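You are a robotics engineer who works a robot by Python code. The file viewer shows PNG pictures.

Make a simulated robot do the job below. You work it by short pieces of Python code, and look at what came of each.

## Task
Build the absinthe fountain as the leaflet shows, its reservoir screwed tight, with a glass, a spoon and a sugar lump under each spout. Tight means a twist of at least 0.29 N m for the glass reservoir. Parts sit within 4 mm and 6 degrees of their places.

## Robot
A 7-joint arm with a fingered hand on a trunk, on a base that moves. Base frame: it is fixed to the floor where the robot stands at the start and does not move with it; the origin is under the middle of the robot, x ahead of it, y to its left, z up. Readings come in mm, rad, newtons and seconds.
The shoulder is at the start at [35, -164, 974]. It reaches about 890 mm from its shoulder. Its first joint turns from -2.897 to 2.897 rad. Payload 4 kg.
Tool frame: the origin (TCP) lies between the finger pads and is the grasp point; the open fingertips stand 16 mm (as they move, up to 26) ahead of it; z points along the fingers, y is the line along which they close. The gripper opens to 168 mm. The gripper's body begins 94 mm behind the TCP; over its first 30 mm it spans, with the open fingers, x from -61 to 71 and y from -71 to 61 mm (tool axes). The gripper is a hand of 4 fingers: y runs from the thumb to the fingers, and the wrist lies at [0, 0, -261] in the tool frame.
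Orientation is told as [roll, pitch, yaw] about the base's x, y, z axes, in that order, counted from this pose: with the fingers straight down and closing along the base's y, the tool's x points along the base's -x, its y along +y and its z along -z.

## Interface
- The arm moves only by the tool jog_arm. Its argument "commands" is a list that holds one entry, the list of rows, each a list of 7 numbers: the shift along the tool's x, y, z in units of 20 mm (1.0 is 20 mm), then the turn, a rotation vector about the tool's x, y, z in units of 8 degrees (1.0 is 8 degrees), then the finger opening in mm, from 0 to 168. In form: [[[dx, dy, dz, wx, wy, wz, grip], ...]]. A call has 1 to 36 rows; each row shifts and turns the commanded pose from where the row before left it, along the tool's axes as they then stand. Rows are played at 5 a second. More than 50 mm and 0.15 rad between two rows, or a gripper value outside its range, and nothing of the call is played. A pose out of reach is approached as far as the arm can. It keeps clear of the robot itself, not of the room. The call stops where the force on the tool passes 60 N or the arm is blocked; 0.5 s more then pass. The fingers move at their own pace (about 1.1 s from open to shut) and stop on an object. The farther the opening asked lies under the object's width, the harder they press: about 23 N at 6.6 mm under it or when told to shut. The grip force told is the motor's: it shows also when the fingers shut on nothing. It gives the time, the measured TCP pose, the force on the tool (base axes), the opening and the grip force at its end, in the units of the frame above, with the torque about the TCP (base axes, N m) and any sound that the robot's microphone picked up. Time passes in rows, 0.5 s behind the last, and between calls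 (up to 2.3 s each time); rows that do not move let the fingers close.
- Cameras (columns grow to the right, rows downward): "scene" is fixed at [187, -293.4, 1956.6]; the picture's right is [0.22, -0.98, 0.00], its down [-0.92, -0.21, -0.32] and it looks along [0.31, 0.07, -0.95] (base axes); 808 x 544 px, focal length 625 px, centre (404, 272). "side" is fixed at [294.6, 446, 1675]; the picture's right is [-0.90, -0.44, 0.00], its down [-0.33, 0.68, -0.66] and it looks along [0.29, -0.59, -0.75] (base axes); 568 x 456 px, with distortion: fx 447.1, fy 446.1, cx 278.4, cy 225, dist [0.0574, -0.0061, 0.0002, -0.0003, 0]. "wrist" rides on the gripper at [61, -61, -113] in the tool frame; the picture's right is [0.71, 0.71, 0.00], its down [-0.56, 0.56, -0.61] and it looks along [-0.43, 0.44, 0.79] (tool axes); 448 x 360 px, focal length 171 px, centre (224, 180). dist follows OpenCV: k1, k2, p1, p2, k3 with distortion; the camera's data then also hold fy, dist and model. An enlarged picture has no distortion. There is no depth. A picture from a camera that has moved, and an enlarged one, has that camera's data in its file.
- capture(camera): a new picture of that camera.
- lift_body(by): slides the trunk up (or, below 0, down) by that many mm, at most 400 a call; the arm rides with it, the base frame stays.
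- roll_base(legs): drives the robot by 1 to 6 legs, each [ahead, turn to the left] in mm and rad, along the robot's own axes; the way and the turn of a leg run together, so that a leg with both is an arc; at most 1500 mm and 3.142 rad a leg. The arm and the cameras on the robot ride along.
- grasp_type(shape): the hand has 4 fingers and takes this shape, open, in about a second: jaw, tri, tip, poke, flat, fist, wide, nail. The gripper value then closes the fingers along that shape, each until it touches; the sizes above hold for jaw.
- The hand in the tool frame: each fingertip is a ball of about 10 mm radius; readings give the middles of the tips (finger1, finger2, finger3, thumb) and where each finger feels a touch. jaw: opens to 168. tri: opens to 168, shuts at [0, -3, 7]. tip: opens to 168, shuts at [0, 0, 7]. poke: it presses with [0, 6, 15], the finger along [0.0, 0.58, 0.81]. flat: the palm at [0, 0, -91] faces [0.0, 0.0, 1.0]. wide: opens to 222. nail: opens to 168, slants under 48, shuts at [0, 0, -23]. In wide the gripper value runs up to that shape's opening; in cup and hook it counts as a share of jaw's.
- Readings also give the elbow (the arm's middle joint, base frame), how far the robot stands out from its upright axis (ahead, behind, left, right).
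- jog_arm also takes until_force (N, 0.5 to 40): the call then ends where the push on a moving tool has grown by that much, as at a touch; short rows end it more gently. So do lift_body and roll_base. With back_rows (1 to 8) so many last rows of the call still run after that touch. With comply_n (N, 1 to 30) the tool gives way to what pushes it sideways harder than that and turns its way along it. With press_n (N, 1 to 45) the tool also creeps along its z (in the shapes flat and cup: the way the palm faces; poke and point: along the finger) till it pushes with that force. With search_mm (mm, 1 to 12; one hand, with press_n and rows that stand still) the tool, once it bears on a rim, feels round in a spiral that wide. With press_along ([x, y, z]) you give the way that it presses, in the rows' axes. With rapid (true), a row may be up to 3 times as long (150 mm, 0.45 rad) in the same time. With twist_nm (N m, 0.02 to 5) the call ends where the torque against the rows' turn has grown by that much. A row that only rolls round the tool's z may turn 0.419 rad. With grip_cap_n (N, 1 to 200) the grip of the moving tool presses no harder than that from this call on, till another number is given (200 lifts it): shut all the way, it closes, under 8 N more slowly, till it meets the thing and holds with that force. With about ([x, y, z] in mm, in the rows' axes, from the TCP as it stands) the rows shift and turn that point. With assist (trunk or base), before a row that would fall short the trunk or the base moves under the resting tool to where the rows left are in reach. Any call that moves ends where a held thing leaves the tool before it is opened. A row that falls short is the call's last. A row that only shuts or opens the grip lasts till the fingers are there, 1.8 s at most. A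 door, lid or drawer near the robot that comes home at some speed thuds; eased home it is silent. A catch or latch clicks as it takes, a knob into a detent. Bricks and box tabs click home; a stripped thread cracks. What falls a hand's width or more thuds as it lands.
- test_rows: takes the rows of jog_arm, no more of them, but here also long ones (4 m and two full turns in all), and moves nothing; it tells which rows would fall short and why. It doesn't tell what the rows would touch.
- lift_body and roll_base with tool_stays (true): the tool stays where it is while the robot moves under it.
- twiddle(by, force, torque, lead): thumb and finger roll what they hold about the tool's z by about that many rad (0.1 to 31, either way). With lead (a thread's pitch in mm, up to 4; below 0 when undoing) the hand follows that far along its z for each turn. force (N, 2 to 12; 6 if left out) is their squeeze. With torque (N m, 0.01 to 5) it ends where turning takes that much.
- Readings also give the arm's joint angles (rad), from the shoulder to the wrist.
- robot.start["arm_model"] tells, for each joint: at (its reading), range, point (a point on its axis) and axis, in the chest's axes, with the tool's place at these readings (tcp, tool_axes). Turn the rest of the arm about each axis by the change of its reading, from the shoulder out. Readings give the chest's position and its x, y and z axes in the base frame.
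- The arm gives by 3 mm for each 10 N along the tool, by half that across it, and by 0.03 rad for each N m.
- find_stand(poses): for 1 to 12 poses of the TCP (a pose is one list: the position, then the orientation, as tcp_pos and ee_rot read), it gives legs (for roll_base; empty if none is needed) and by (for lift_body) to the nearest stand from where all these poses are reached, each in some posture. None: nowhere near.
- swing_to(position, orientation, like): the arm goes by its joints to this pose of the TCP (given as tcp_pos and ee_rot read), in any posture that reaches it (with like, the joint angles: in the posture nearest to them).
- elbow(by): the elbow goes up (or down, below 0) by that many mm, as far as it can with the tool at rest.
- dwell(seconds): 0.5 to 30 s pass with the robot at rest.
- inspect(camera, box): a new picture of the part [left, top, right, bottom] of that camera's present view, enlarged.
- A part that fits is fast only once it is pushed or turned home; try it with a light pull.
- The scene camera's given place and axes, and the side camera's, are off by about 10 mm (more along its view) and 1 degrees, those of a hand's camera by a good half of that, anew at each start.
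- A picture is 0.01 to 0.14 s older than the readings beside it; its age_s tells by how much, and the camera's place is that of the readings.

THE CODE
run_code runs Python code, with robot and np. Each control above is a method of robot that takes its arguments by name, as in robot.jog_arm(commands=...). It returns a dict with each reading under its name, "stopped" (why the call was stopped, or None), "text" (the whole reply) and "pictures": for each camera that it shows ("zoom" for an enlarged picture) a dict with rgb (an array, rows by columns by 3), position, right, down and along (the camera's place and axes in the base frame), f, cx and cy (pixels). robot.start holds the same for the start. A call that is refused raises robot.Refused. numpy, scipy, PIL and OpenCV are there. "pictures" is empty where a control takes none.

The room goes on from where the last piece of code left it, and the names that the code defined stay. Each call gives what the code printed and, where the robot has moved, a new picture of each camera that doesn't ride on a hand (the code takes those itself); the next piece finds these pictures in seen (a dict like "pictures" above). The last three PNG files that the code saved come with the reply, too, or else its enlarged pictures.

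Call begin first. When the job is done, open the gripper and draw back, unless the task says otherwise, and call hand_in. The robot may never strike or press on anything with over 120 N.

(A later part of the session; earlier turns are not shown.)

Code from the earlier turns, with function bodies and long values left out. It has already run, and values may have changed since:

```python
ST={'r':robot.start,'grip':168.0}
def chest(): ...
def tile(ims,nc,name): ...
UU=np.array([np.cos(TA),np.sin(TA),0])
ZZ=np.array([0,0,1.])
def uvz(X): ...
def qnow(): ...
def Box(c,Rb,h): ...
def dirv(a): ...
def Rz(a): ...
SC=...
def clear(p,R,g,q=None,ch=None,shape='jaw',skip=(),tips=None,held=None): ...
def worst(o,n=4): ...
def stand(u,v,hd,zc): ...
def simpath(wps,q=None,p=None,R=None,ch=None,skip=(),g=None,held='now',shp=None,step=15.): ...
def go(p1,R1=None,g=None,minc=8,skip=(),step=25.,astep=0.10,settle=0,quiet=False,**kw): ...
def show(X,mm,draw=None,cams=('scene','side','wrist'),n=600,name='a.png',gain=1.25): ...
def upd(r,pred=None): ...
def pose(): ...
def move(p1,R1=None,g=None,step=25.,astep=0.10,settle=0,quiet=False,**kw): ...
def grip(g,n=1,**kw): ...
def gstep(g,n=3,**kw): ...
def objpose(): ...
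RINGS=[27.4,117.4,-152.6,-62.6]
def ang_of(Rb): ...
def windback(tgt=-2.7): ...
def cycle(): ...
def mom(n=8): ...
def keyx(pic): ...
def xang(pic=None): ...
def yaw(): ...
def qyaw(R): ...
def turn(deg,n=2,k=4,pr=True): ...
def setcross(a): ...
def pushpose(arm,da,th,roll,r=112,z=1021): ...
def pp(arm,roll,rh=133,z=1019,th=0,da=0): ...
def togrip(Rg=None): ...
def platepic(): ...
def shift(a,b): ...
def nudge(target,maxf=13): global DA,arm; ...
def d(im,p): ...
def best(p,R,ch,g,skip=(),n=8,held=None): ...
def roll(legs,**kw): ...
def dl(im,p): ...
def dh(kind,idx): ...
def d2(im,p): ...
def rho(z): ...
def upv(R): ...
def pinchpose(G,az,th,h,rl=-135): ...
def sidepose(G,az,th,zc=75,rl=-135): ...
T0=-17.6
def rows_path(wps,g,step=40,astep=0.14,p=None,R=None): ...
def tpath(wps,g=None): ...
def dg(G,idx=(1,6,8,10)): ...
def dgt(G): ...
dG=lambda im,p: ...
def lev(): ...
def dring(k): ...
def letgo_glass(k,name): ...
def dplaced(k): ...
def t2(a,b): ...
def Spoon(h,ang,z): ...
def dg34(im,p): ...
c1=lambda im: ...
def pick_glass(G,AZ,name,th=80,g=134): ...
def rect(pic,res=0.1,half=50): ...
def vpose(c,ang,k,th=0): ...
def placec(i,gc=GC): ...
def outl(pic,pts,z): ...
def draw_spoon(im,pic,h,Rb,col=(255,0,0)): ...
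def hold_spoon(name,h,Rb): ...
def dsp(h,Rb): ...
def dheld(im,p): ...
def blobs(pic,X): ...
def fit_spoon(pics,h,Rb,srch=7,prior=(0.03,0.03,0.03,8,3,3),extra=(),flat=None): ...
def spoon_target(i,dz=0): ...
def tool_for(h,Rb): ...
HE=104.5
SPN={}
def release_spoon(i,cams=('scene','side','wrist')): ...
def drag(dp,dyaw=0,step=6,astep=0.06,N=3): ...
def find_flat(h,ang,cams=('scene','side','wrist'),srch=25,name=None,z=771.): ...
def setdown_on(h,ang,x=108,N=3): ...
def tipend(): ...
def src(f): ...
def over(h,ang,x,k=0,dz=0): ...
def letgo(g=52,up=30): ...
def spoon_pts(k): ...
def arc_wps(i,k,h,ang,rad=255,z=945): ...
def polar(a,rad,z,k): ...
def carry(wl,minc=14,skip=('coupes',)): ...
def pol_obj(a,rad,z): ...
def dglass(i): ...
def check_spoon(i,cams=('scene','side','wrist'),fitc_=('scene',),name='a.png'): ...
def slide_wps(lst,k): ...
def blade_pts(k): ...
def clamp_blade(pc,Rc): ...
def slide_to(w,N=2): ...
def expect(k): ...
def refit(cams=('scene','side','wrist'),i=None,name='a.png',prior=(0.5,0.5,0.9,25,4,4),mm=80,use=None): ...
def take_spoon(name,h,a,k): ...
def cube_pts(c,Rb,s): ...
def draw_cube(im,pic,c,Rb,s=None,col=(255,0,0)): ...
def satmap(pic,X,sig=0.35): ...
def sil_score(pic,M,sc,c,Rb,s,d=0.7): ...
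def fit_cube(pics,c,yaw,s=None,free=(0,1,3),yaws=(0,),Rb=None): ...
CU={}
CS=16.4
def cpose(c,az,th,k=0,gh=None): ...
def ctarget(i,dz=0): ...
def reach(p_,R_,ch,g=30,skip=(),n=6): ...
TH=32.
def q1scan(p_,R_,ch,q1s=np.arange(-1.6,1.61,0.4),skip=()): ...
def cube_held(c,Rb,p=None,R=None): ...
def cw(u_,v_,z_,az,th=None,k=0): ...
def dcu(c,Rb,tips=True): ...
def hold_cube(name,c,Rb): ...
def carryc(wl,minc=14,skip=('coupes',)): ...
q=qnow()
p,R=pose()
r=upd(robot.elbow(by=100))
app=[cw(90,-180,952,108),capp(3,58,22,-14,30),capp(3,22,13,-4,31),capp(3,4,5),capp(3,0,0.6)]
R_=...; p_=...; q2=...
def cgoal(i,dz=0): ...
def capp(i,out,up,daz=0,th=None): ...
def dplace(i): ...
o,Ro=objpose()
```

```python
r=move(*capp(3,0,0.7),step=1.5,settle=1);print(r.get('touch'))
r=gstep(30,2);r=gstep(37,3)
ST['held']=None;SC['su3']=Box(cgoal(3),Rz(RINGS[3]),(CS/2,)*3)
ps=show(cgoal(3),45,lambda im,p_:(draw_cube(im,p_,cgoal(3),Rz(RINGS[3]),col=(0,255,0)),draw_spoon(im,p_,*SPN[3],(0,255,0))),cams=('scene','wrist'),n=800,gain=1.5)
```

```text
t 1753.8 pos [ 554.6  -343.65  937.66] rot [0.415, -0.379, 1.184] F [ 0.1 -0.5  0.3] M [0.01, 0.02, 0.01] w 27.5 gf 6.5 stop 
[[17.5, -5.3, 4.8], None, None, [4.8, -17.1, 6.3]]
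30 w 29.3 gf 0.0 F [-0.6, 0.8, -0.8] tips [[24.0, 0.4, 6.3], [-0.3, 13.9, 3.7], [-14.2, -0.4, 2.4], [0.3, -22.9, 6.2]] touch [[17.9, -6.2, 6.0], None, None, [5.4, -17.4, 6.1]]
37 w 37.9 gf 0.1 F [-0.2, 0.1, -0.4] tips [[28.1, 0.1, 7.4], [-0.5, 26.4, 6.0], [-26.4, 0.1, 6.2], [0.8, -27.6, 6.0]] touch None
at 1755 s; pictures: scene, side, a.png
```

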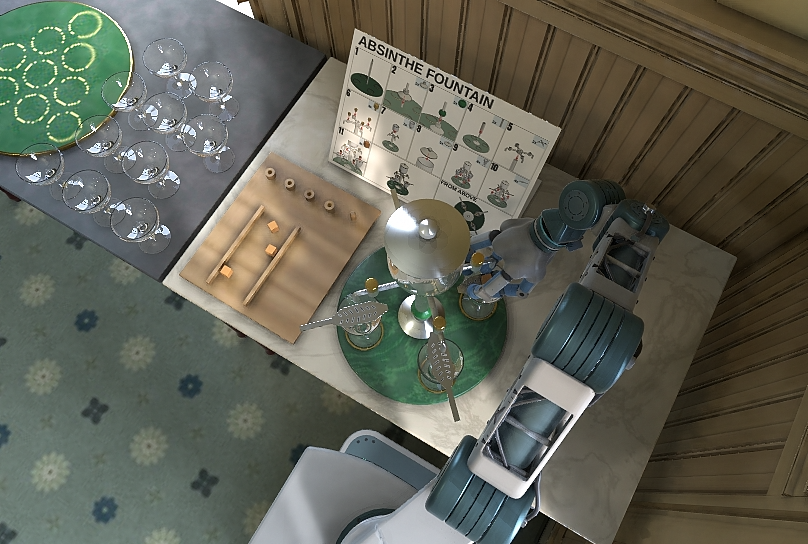

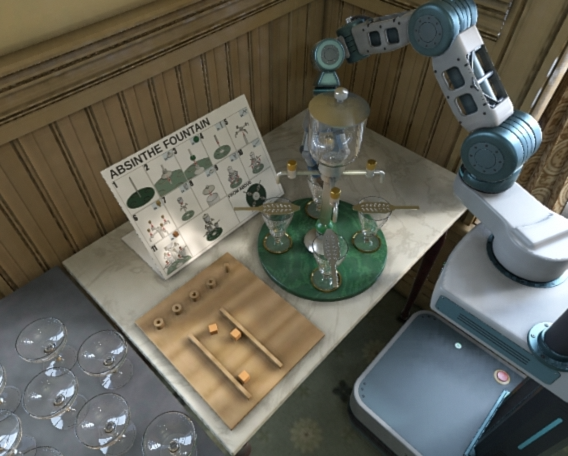

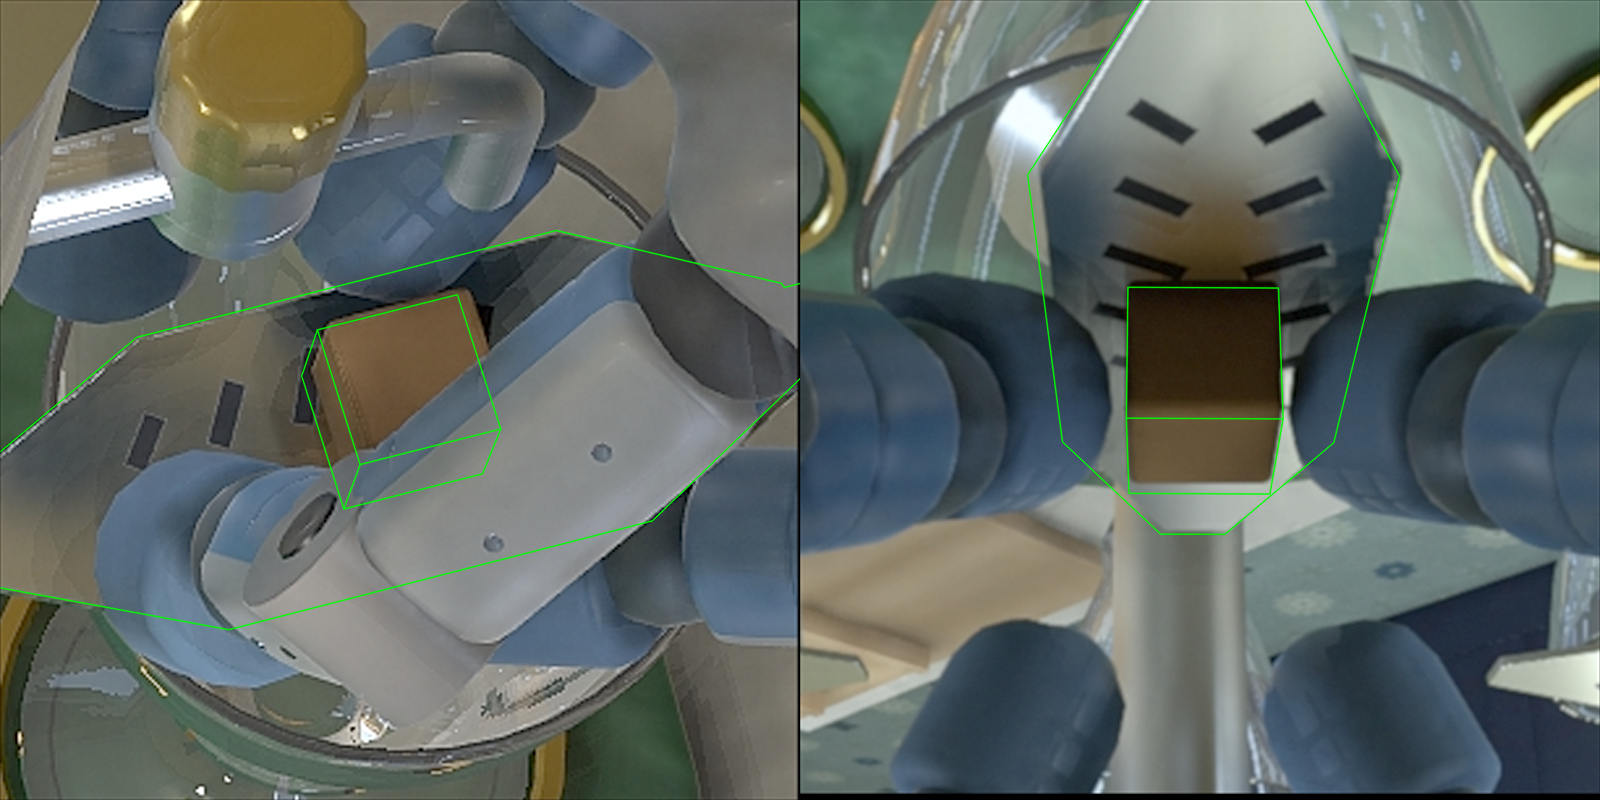

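```python
def leave(i,last):
    go(*capp(i,4,9),g=37,minc=-1,step=3,quiet=True)
    go(*capp(i,16,19,-1*np.sign(last)),g=40,minc=0,step=5,quiet=True)
    go(*capp(i,56,27,-abs(last)*np.sign(last),30),g=40,minc=5,step=12)
leave(3,14)
go(*cw(70,-200,965,104),g=40,minc=14,quiet=True)
SU={}
def check_sugar(i,cams=('scene','side','wrist'),use=('scene',),name='a.png',mm=45):
    c=cgoal(i);pics=show(c,mm,None,cams=cams,n=660,name=None)
    c2,R2,s2,sc=fit_cube([p_ for p_,k in zip(pics,cams) if k in use],c,RINGS[i]+180,CS,free=(0,1,3))
    Rt=Rz(RINGS[i]+180);h,Rb=SPN[i]
    print('sugar',i,'off ring centre (in,left,up)',((c2-ctarget(i))@Rt).round(2),'off blade centre',((c2-h-Rb[:,0]*HE)@Rt)[:2].round(2),'yaw',round((ang_of(R2)-RINGS[i]+45)%90-45,1),'score',sc)
    ims=[]
    for p_ in pics:
        im=p_['rgb'].copy();draw_cube(im,p_,c2,R2);draw_spoon(im,p_,h,Rb,(0,255,0));ims.append(im)
    if name: tile(ims,len(ims),name)
    SU[i]=(c2,R2);SC['su%d'%i]=Box(c2,R2,(CS/2,)*3)
check_sugar(3,mm=60);print(xang())
```

```text
t 1758.7 pos [ 582.79 -392.22  963.17] rot [0.386, -0.36, 0.954] F [ 0.  -0.5  0.5] M [0.01, 0.01, 0.04] w 41.0 gf 0.0 stop 
    q [0.35, -0.16, 0.68, 1.44, -1.15, 1.15, -2.04] clear [(12.3, 'cross', 'dist1'), (19.8, 'su3', 'tip0'), (23.2, 'sp3', 'tip3')]
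sugar 3 off ring centre (in,left,up) [-1.68 -0.03  0.  ] off blade centre [-1.4  -1.07] yaw 0.9 score 0.47
26.84901702022197
at 1760 s; pictures: scene, side, a.png
```

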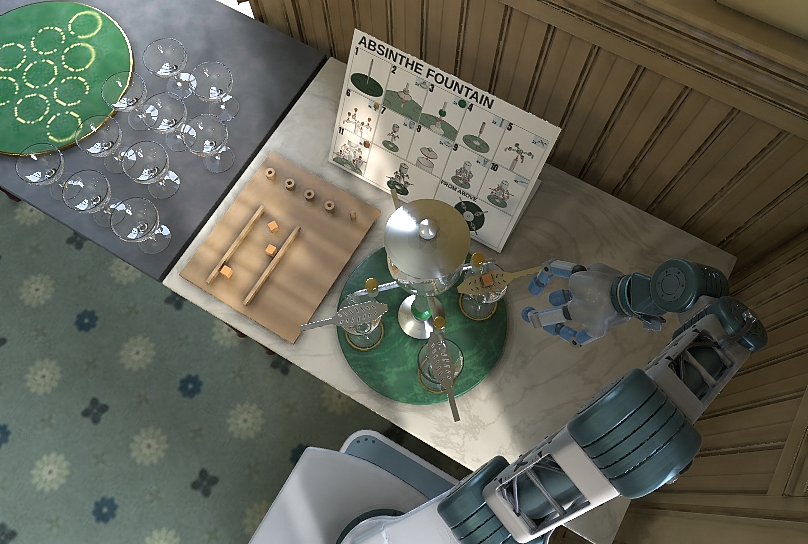

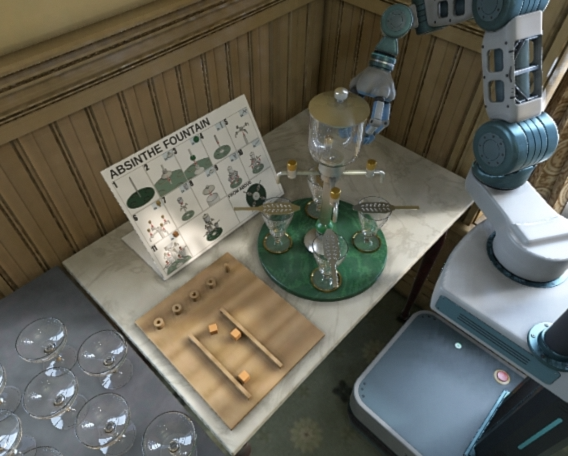

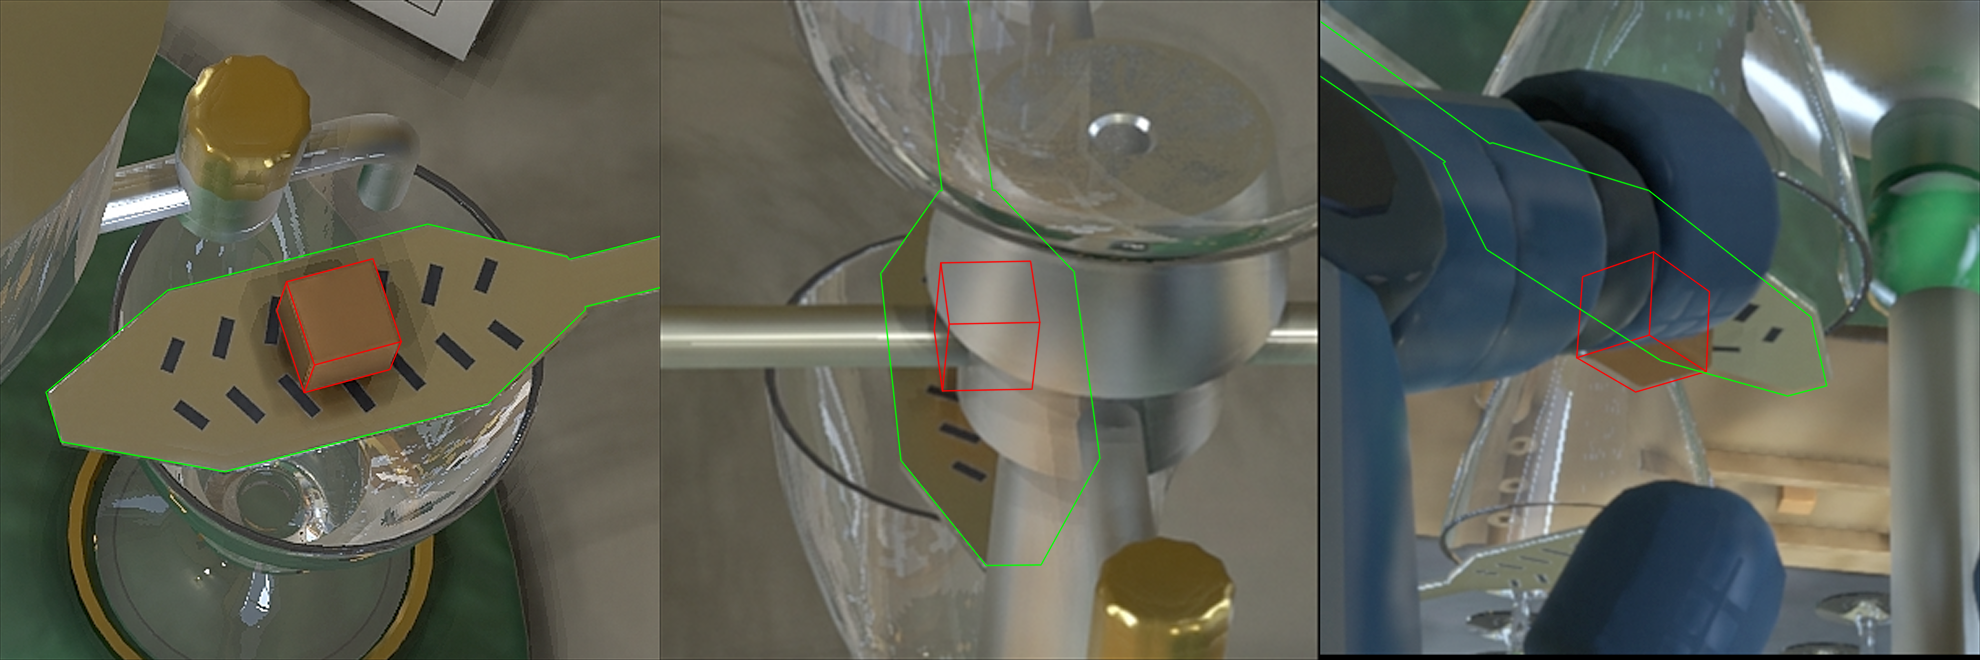

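```python
go(*cw(50,-215,965,80),g=39,minc=14,quiet=True)
q=qnow();p,R=pose()
for du in (40,80,120): print(worst(clear(p-UU*du,R,39,q,stand(-460-du,-161,-17.4,chest()[0][2])),2))
roll([(-120,0)])
carryc([cw(-150,-200,965,62),cw(-235,-120,965,52),cw(-260,0,965,52),cw(-260,150,965,65),cw(-200,300,955,85)],minc=20)
c2_,R2_=CU[2];pics=show(c2_,30,None,cams=('scene','side'),n=450,name=None);print(uvz(c2_),fit_cube(pics,c2_,0,CS,Rb=R2_)[::3])
az2=91.4;pk=cpose(c2_,az2+T0,TH,0)
go(pk[0]+ZZ*90,pk[1],39,minc=10,quiet=True);go(pk[0]+ZZ*22,pk[1],39,minc=5,step=12)
print(worst(clear(*pk,39,qnow(),skip=('tray','table','cu2')),3))
ps=show(c2_+ZZ*8,50,dcu(*CU[2]),n=660)
```

```text
[(85.9, 'rail', 'j5'), (98.1, 'cross', 'tip2')]
[(88.0, 'cross', 'tip1'), (91.3, 'rail', 'j5')]
[(77.3, 'sill', 'j5'), (83.1, 'cross', 'tip1')]
base [-578.3 -166.2  -17.7] stop None
[-144. -190.  984.] [ 0.87 -0.51 -0.21  2.55 -0.69  0.59 -1.77] [(60.5, 'sp2', 'tip0'), (91.2, 'sill', 'j5')] 41.1 0.0
[-228. -111.  985.] [ 1.34 -1.79 -0.3   2.58 -0.25  0.34 -1.09] [(69.4, 'sill', 'elbow'), (80.3, 'sp2', 'tip3')] 41.1 0.1
[-253.    9.  984.] [ 1.18 -2.28 -0.11  2.41  0.11  0.3  -0.65] [(99.9, 'sill', 'shoulder'), (135.2, 'cross', 'knuckle2')] 41.1 0.1
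[-255.  160.  985.] [ 0.69 -2.04  0.12  2.14  0.13  0.33 -0.64] [(95.6, 'sp1', 'tip3'), (135.2, 'cross', 'knuckle2')] 41.1 0.2
[-199.  311.  975.] [ 0.36 -1.52  0.5   1.62 -0.18  0.47 -0.98] [(108.3, 'sp1', 'knuckle3'), (128.7, 'cross', 'cam')] 41.1 0.0
[-116.3   384.38  778.6 ] (array([512.88, 150.36, 778.6 ]), np.float64(0.15))
t 1774.6 pos [515.4  161.16 819.48] rot [0.415, -0.384, 0.418] F [ 0.9  0.3 -0.4] M [0.0, 0.03, 0.03] w 41.1 gf 0.0 stop 
    q [0.1, -1.11, 1.12, 1.13, -0.32, 0.39, -1.17] clear [(10.2, 'cu2', 'tip0'), (16.9, 'rail1', 'tip3'), (22.9, 'tray', 'tip0')]
[(6.6, 'rail1', 'tip3'), (20.2, 'rail2', 'knuckle0'), (25.1, 'cu1', 'knuckle3')]
at 1775 s; pictures: scene, side, a.png
```

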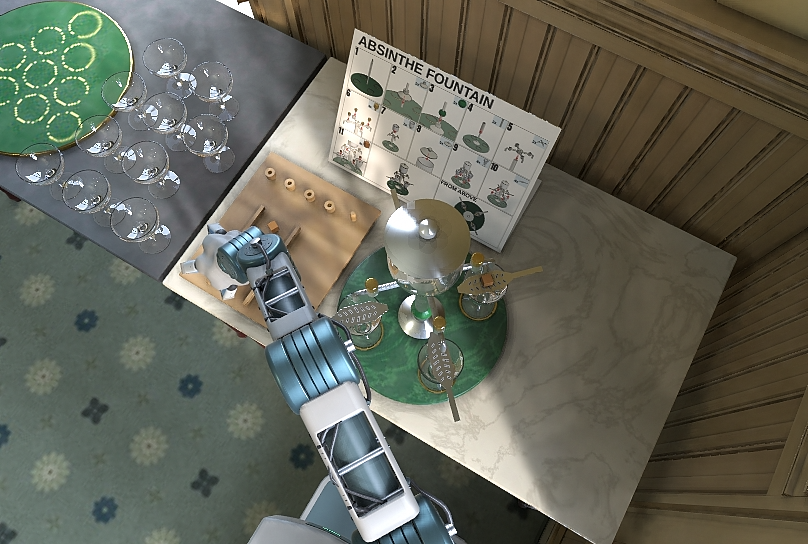

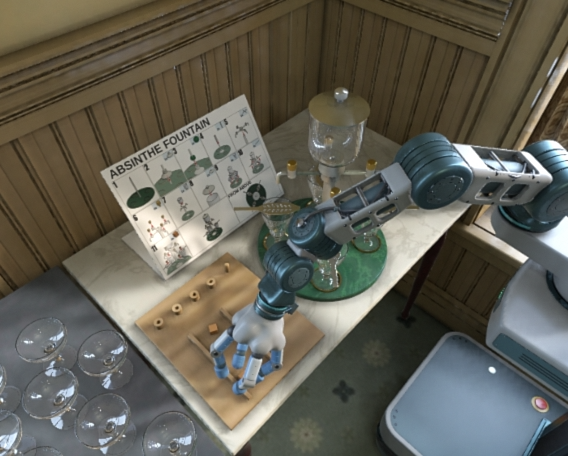

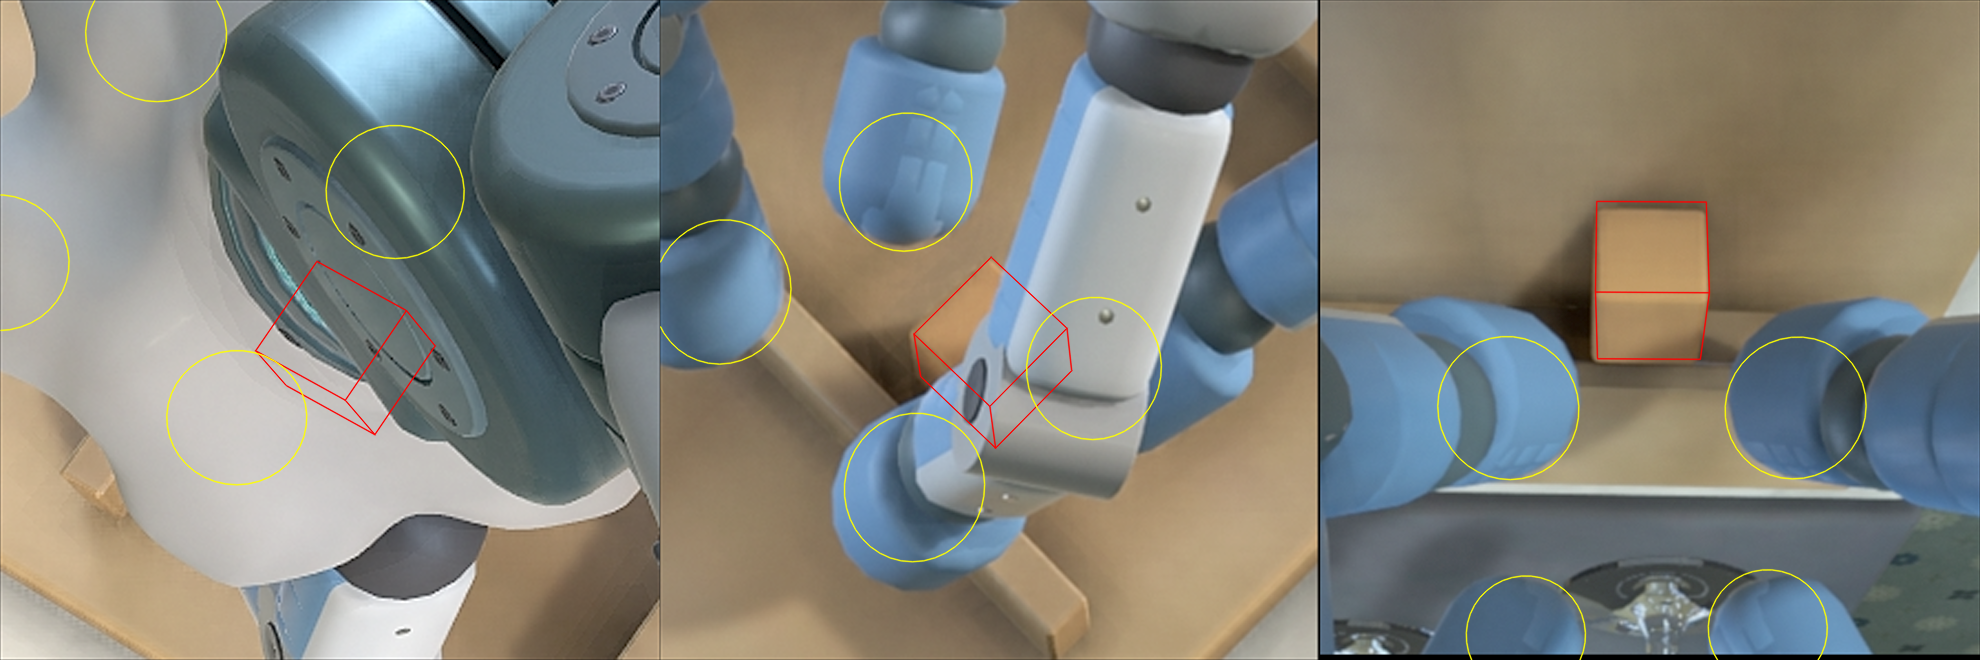

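```python
def take_cube(name,c,az,pk):
    r=move(pk[0]+ZZ*10,pk[1],39,step=6,quiet=True)
    r=move(pk[0]+ZZ*0.6,pk[1],39,step=2.5,until_force=2.5,settle=1);print(r.get('touch'))
    pw=show(c+ZZ*4,30,dcu(c,Rz(az+T0),False),cams=('wrist',),n=600,name=None)[0];im0=pw['rgb'].copy();draw_cube(im0,pw,c,Rz(az+T0))
    r=grip(30,2,grip_cap_n=7);r=gstep(21,3)
    assert r['touch'] and r['touch'][0] and r['touch'][3]
    hold_cube(name,c,Rz(az+T0))
    p,R=pose();r=move(p+ZZ*20,R,21,step=5,quiet=True);r=move(p+ZZ*70,R,21,step=12);print(r.get('touch'),r['fingertips'])
    o,Ro=objpose();pw=show(o+ZZ*4,30,None,cams=('wrist',),n=600,name=None)[0];im1=pw['rgb'].copy();draw_cube(im1,pw,o,Ro)
    tile([im0,im1],2,'a.png')
c2_=c2_+dirv(az2+T0)*0.4;pk=cpose(c2_,az2+T0,TH,0)
take_cube('cu2',c2_,az2,pk)
app=[cw(-200,300,955,88),cw(-260,150,960,65),cw(-255,0,960,50),cw(-200,-130,955,45),capp(2,58,22),capp(2,22,13),capp(2,2,5),capp(2,0,0.6)]
q2=qnow();p_,R_=pose()
for x_ in app:
    q2,e,mn=simpath([x_],q2,p_,R_,g=28);p_,R_=x_;print(q2.round(2),round(e,2),worst(mn,4))
print(tpath(app))
```

```text
t 1776.8 pos [515.73 161.63 798.72] rot [0.417, -0.386, 0.418] F [ 0.4  0.  -0.3] M [0.02, 0.02, 0.0] w 41.1 gf 0.0 stop 
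[[29.9, -6.2, 17.9], None, None, None]
21 w 28.4 gf 6.6 F [-0.5, 0.2, 0.5] tips [[20.2, -0.6, 6.0], [0.1, 13.7, 2.5], [-14.7, 0.0, 1.6], [-0.1, -22.6, 5.8]] touch [[16.9, -5.0, 6.2], None, None, [4.5, -17.1, 6.1]]
t 1781.5 pos [516.13 161.54 868.67] rot [0.415, -0.384, 0.418] F [-0.5 -0.4 -0.3] M [-0.01, 0.0, 0.01] w 28.2 gf 7.5 stop 
[[17.3, -5.4, 6.7], None, None, [5.1, -17.0, 5.8]] [[20.2, -0.6, 6.0], [0.1, 13.7, 2.5], [-14.7, 0.0, 1.6], [-0.1, -22.6, 5.8]]
[ 0.39 -1.53  0.54  1.58 -0.23  0.49 -1.01] 0.0 [(59.5, 'sp1', 'cam'), (69.7, 'rail1', 'held'), (80.1, 'tray', 'held'), (84.8, 'rail2', 'held')]
[ 0.7  -2.04  0.14  2.14  0.11  0.3  -0.64] 0.0 [(80.9, 'sp1', 'knuckle3'), (123.3, 'gL', 'knuckle3'), (125.0, 'cross', 'cam'), (137.8, 'lid', 'j6')]
[ 1.   -2.2  -0.17  2.5   0.18  0.27 -0.55] 0.0 [(93.5, 'sp1', 'tip2'), (113.3, 'cross', 'knuckle2'), (114.6, 'sill', 'elbow'), (120.3, 'gL', 'tip2')]
[ 1.3  -1.72 -0.2   2.56 -0.19  0.25 -1.04] 0.0 [(49.9, 'sp2', 'tip3'), (74.2, 'cross', 'knuckle2'), (79.9, 'gN', 'tip2'), (81.8, 'sill', 'elbow')]
[ 1.2  -1.52  0.05  2.36 -0.24  0.21 -1.13] 0.0 [(22.7, 'sp2', 'held'), (26.9, 'gN', 'held'), (27.5, 'cross', 'dist1'), (55.1, 'key2', 'knuckle1')]
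[ 1.12 -1.5   0.14  2.28 -0.21  0.19 -1.09] 0.0 [(13.6, 'sp2', 'held'), (15.6, 'gN', 'held'), (17.2, 'cross', 'dist1'), (33.6, 'key2', 'knuckle1')]
[ 1.08 -1.49  0.2   2.24 -0.2   0.17 -1.07] 0.0 [(5.6, 'sp2', 'held'), (7.6, 'gN', 'held'), (17.2, 'cross', 'palm'), (23.2, 'key2', 'palm')]
[ 1.07 -1.48  0.22  2.24 -0.19  0.16 -1.07] 0.0 [(1.2, 'sp2', 'held'), (3.2, 'gN', 'held'), (12.6, 'cross', 'palm'), (21.1, 'key2', 'palm')]
('every row is in reach', 12)
at 1782 s; pictures: scene, side, a.png
```

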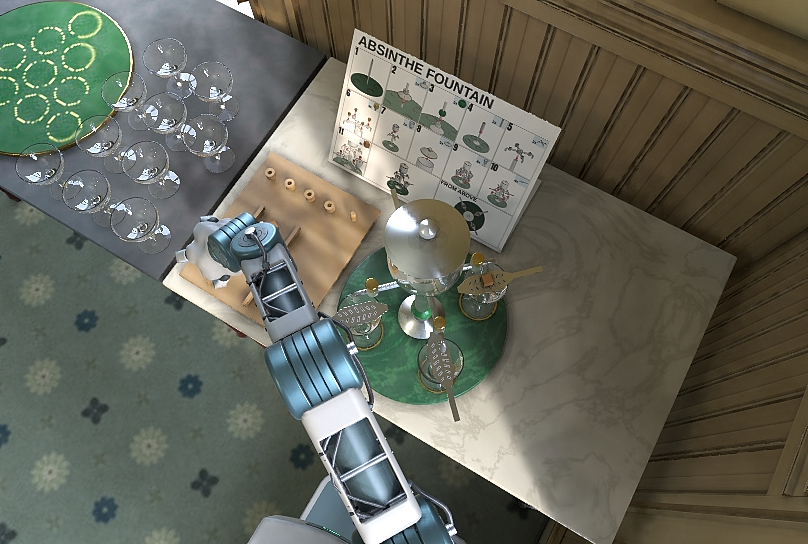

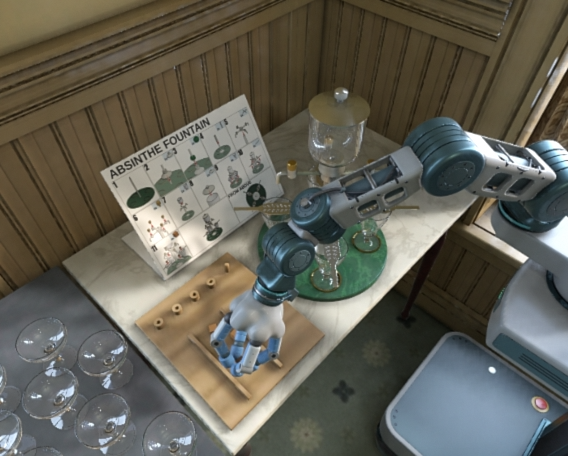

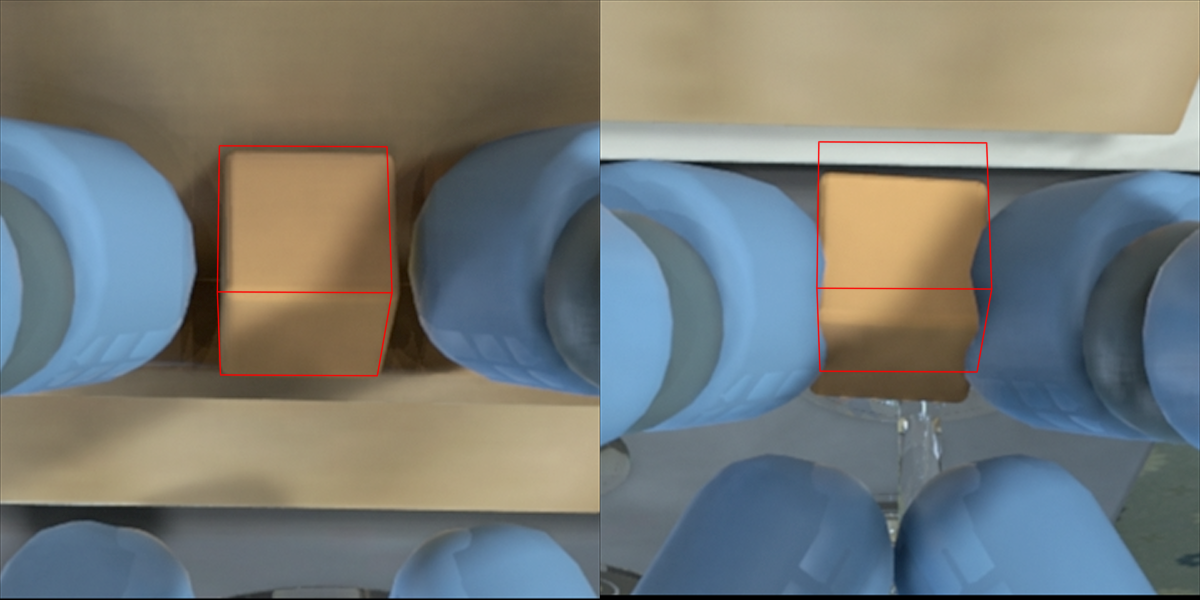

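```python
carryc(app[:4],minc=20);carryc(app[4:6],minc=10)
go(*capp(2,1,5),minc=3,step=6,astep=0.04)
o,Ro=objpose();ps=show(o+ZZ*15,60,dplace(2),n=660,gain=1.4);print(ST['r'].get('touch'),ST['r']['fingertips'])
```

```text
[-199.  311.  975.] [ 0.38 -1.51  0.53  1.58 -0.24  0.5  -1.01] [(109.8, 'sp1', 'knuckle3'), (122.0, 'cross', 'cam')] 28.2 6.9
[-256.  160.  979.] [ 0.66 -2.01  0.11  2.17  0.12  0.31 -0.63] [(92.7, 'sp1', 'tip3'), (134.0, 'cross', 'knuckle2')] 28.1 6.6
[-248.    9.  979.] [ 1.02 -2.22 -0.17  2.48  0.18  0.29 -0.56] [(112.3, 'sill', 'elbow'), (129.9, 'cross', 'knuckle2')] 28.1 7.1
[-192. -122.  974.] [ 1.54 -1.91 -0.06  2.41 -0.22  0.27 -1.08] [(49.0, 'sp2', 'tip3'), (77.4, 'sill', 'shoulder')] 28.2 6.8
[-114. -114.  959.] [ 1.4  -1.71  0.15  2.22 -0.25  0.26 -1.12] [(23.0, 'sp2', 'held'), (27.1, 'gN', 'held')] 28.1 7.0
[-89. -89. 950.] [ 1.31 -1.69  0.23  2.14 -0.22  0.24 -1.08] [(14.1, 'sp2', 'held'), (16.1, 'gN', 'held')] 28.1 7.1
t 1793.1 pos [ 414.53 -298.79  942.04] rot [0.416, -0.383, -0.389] F [ 0.  -0.1 -0.2] M [0.01, 0.02, 0.0] w 28.4 gf 7.0 stop 
    q [1.26, -1.67, 0.28, 2.1, -0.2, 0.23, -1.06] clear [(5.6, 'sp2', 'held'), (7.6, 'gN', 'held'), (16.5, 'cross', 'palm')]
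[[16.6, -4.5, 7.0], None, None, [5.0, -16.6, 6.1]] [[20.2, -0.6, 6.0], [0.2, 13.1, 1.6], [-14.7, 0.0, 1.6], [-0.3, -22.4, 6.4]]
at 1793 s; pictures: scene, side, a.png
```

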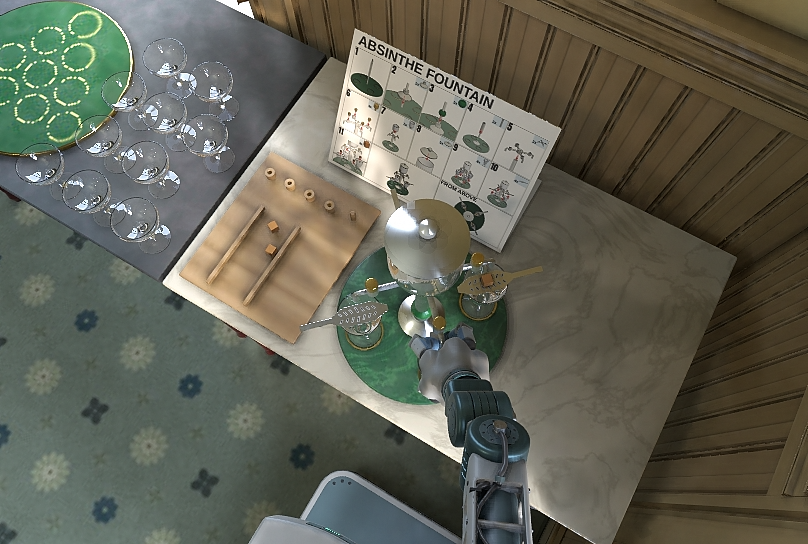

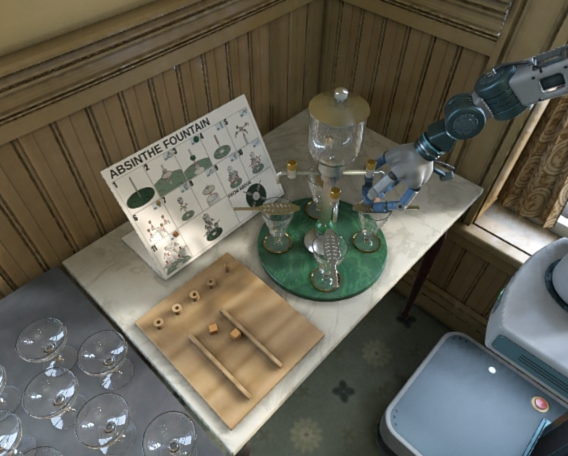

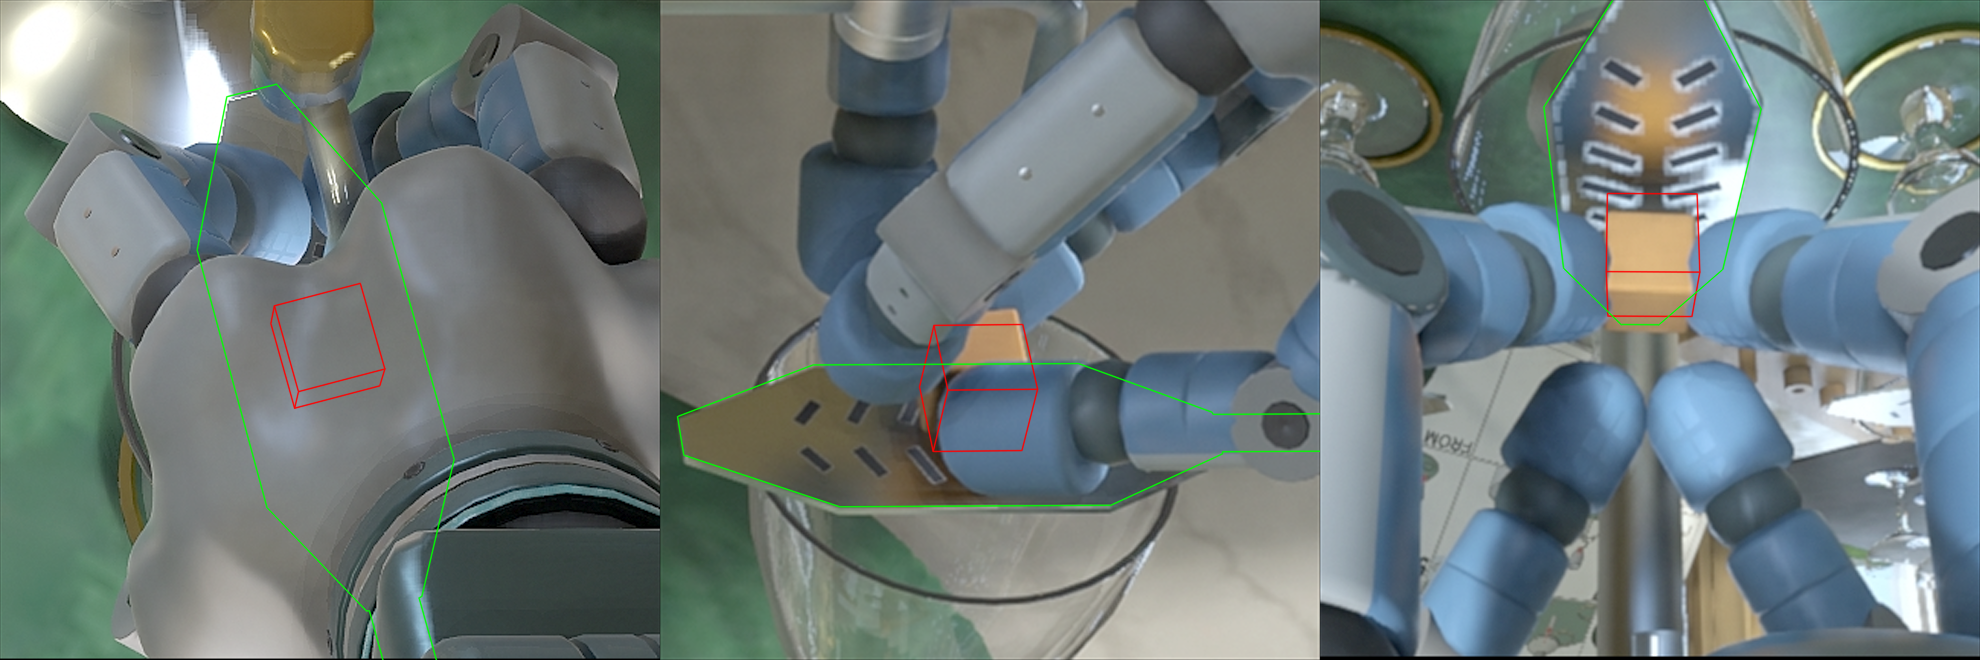

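```python
def put_cube(i,out=-0.8,up=0.5):
    r=move(*capp(i,out,up),step=1.5,settle=1);print(r.get('touch'))
    r=grip(30,2);r=gstep(37,3)
    ST['held']=None;SC['su%d'%i]=Box(cgoal(i),Rz(RINGS[i]),(CS/2,)*3)
    ps=show(cgoal(i),45,lambda im,p_:(draw_cube(im,p_,cgoal(i),Rz(RINGS[i]),col=(0,255,0)),draw_spoon(im,p_,*SPN[i],(0,255,0))),cams=('side','wrist'),n=660,gain=1.4,name='b.png')
    return r
r=put_cube(2);assert not r.get('touch')
leave(2,1e-3)
carryc([cw(-200,-135,968,45),cw(-260,-20,975,40),cw(-290,110,985,35,25)],minc=14)
check_sugar(2,cams=('scene','side'),use=('scene','side'),mm=60);print(xang())
```

```text
t 1794.6 pos [ 415.8  -298.56  937.53] rot [0.417, -0.383, -0.386] F [ 0.  -0.4 -0.9] M [-0.03, -0.01, -0.01] w 28.4 gf 7.1 stop 
[[17.1, -5.0, 6.3], None, None, [5.1, -17.1, 6.3]]
37 w 37.5 gf 0.1 F [-0.7, -0.8, -0.2] tips [[27.5, -0.5, 6.6], [0.4, 27.0, 6.7], [-26.9, -0.5, 6.5], [-0.1, -28.8, 6.2]] touch None
t 1800.1 pos [ 365.89 -324.49  963.49] rot [0.392, -0.365, -0.391] F [ 0.  -0.2 -0.4] M [0.0, 0.01, -0.01] w 41.3 gf 0.1 stop 
    q [1.35, -1.69, 0.12, 2.21, -0.22, 0.31, -1.09] clear [(16.2, 'cross', 'dist1'), (20.9, 'su2', 'tip0'), (23.2, 'sp2', 'tip0')]
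[-192. -127.  987.] [ 1.55 -1.91 -0.1   2.39 -0.23  0.33 -1.08] [(60.6, 'sp2', 'tip3'), (77.1, 'sill', 'shoulder')] 41.3 0.0
[-252.  -13.  995.] [ 1.03 -2.36 -0.24  2.5   0.35  0.39 -0.36] [(95.5, 'sill', 'elbow'), (127.9, 'cross', 'knuckle2')] 41.3 0.1
[-279.  117. 1003.] [ 0.41 -2.12 -0.02  2.19  0.51  0.7  -0.07] [(130.6, 'sp1', 'tip2'), (147.3, 'cross', 'knuckle2')] 41.3 0.1
sugar 2 off ring centre (in,left,up) [ 1.08 -2.05  0.  ] off blade centre [ 0.25 -1.74] yaw -1.6 score 0.54
26.84901702022197
at 1804 s; pictures: scene, side, b.png, a.png
```

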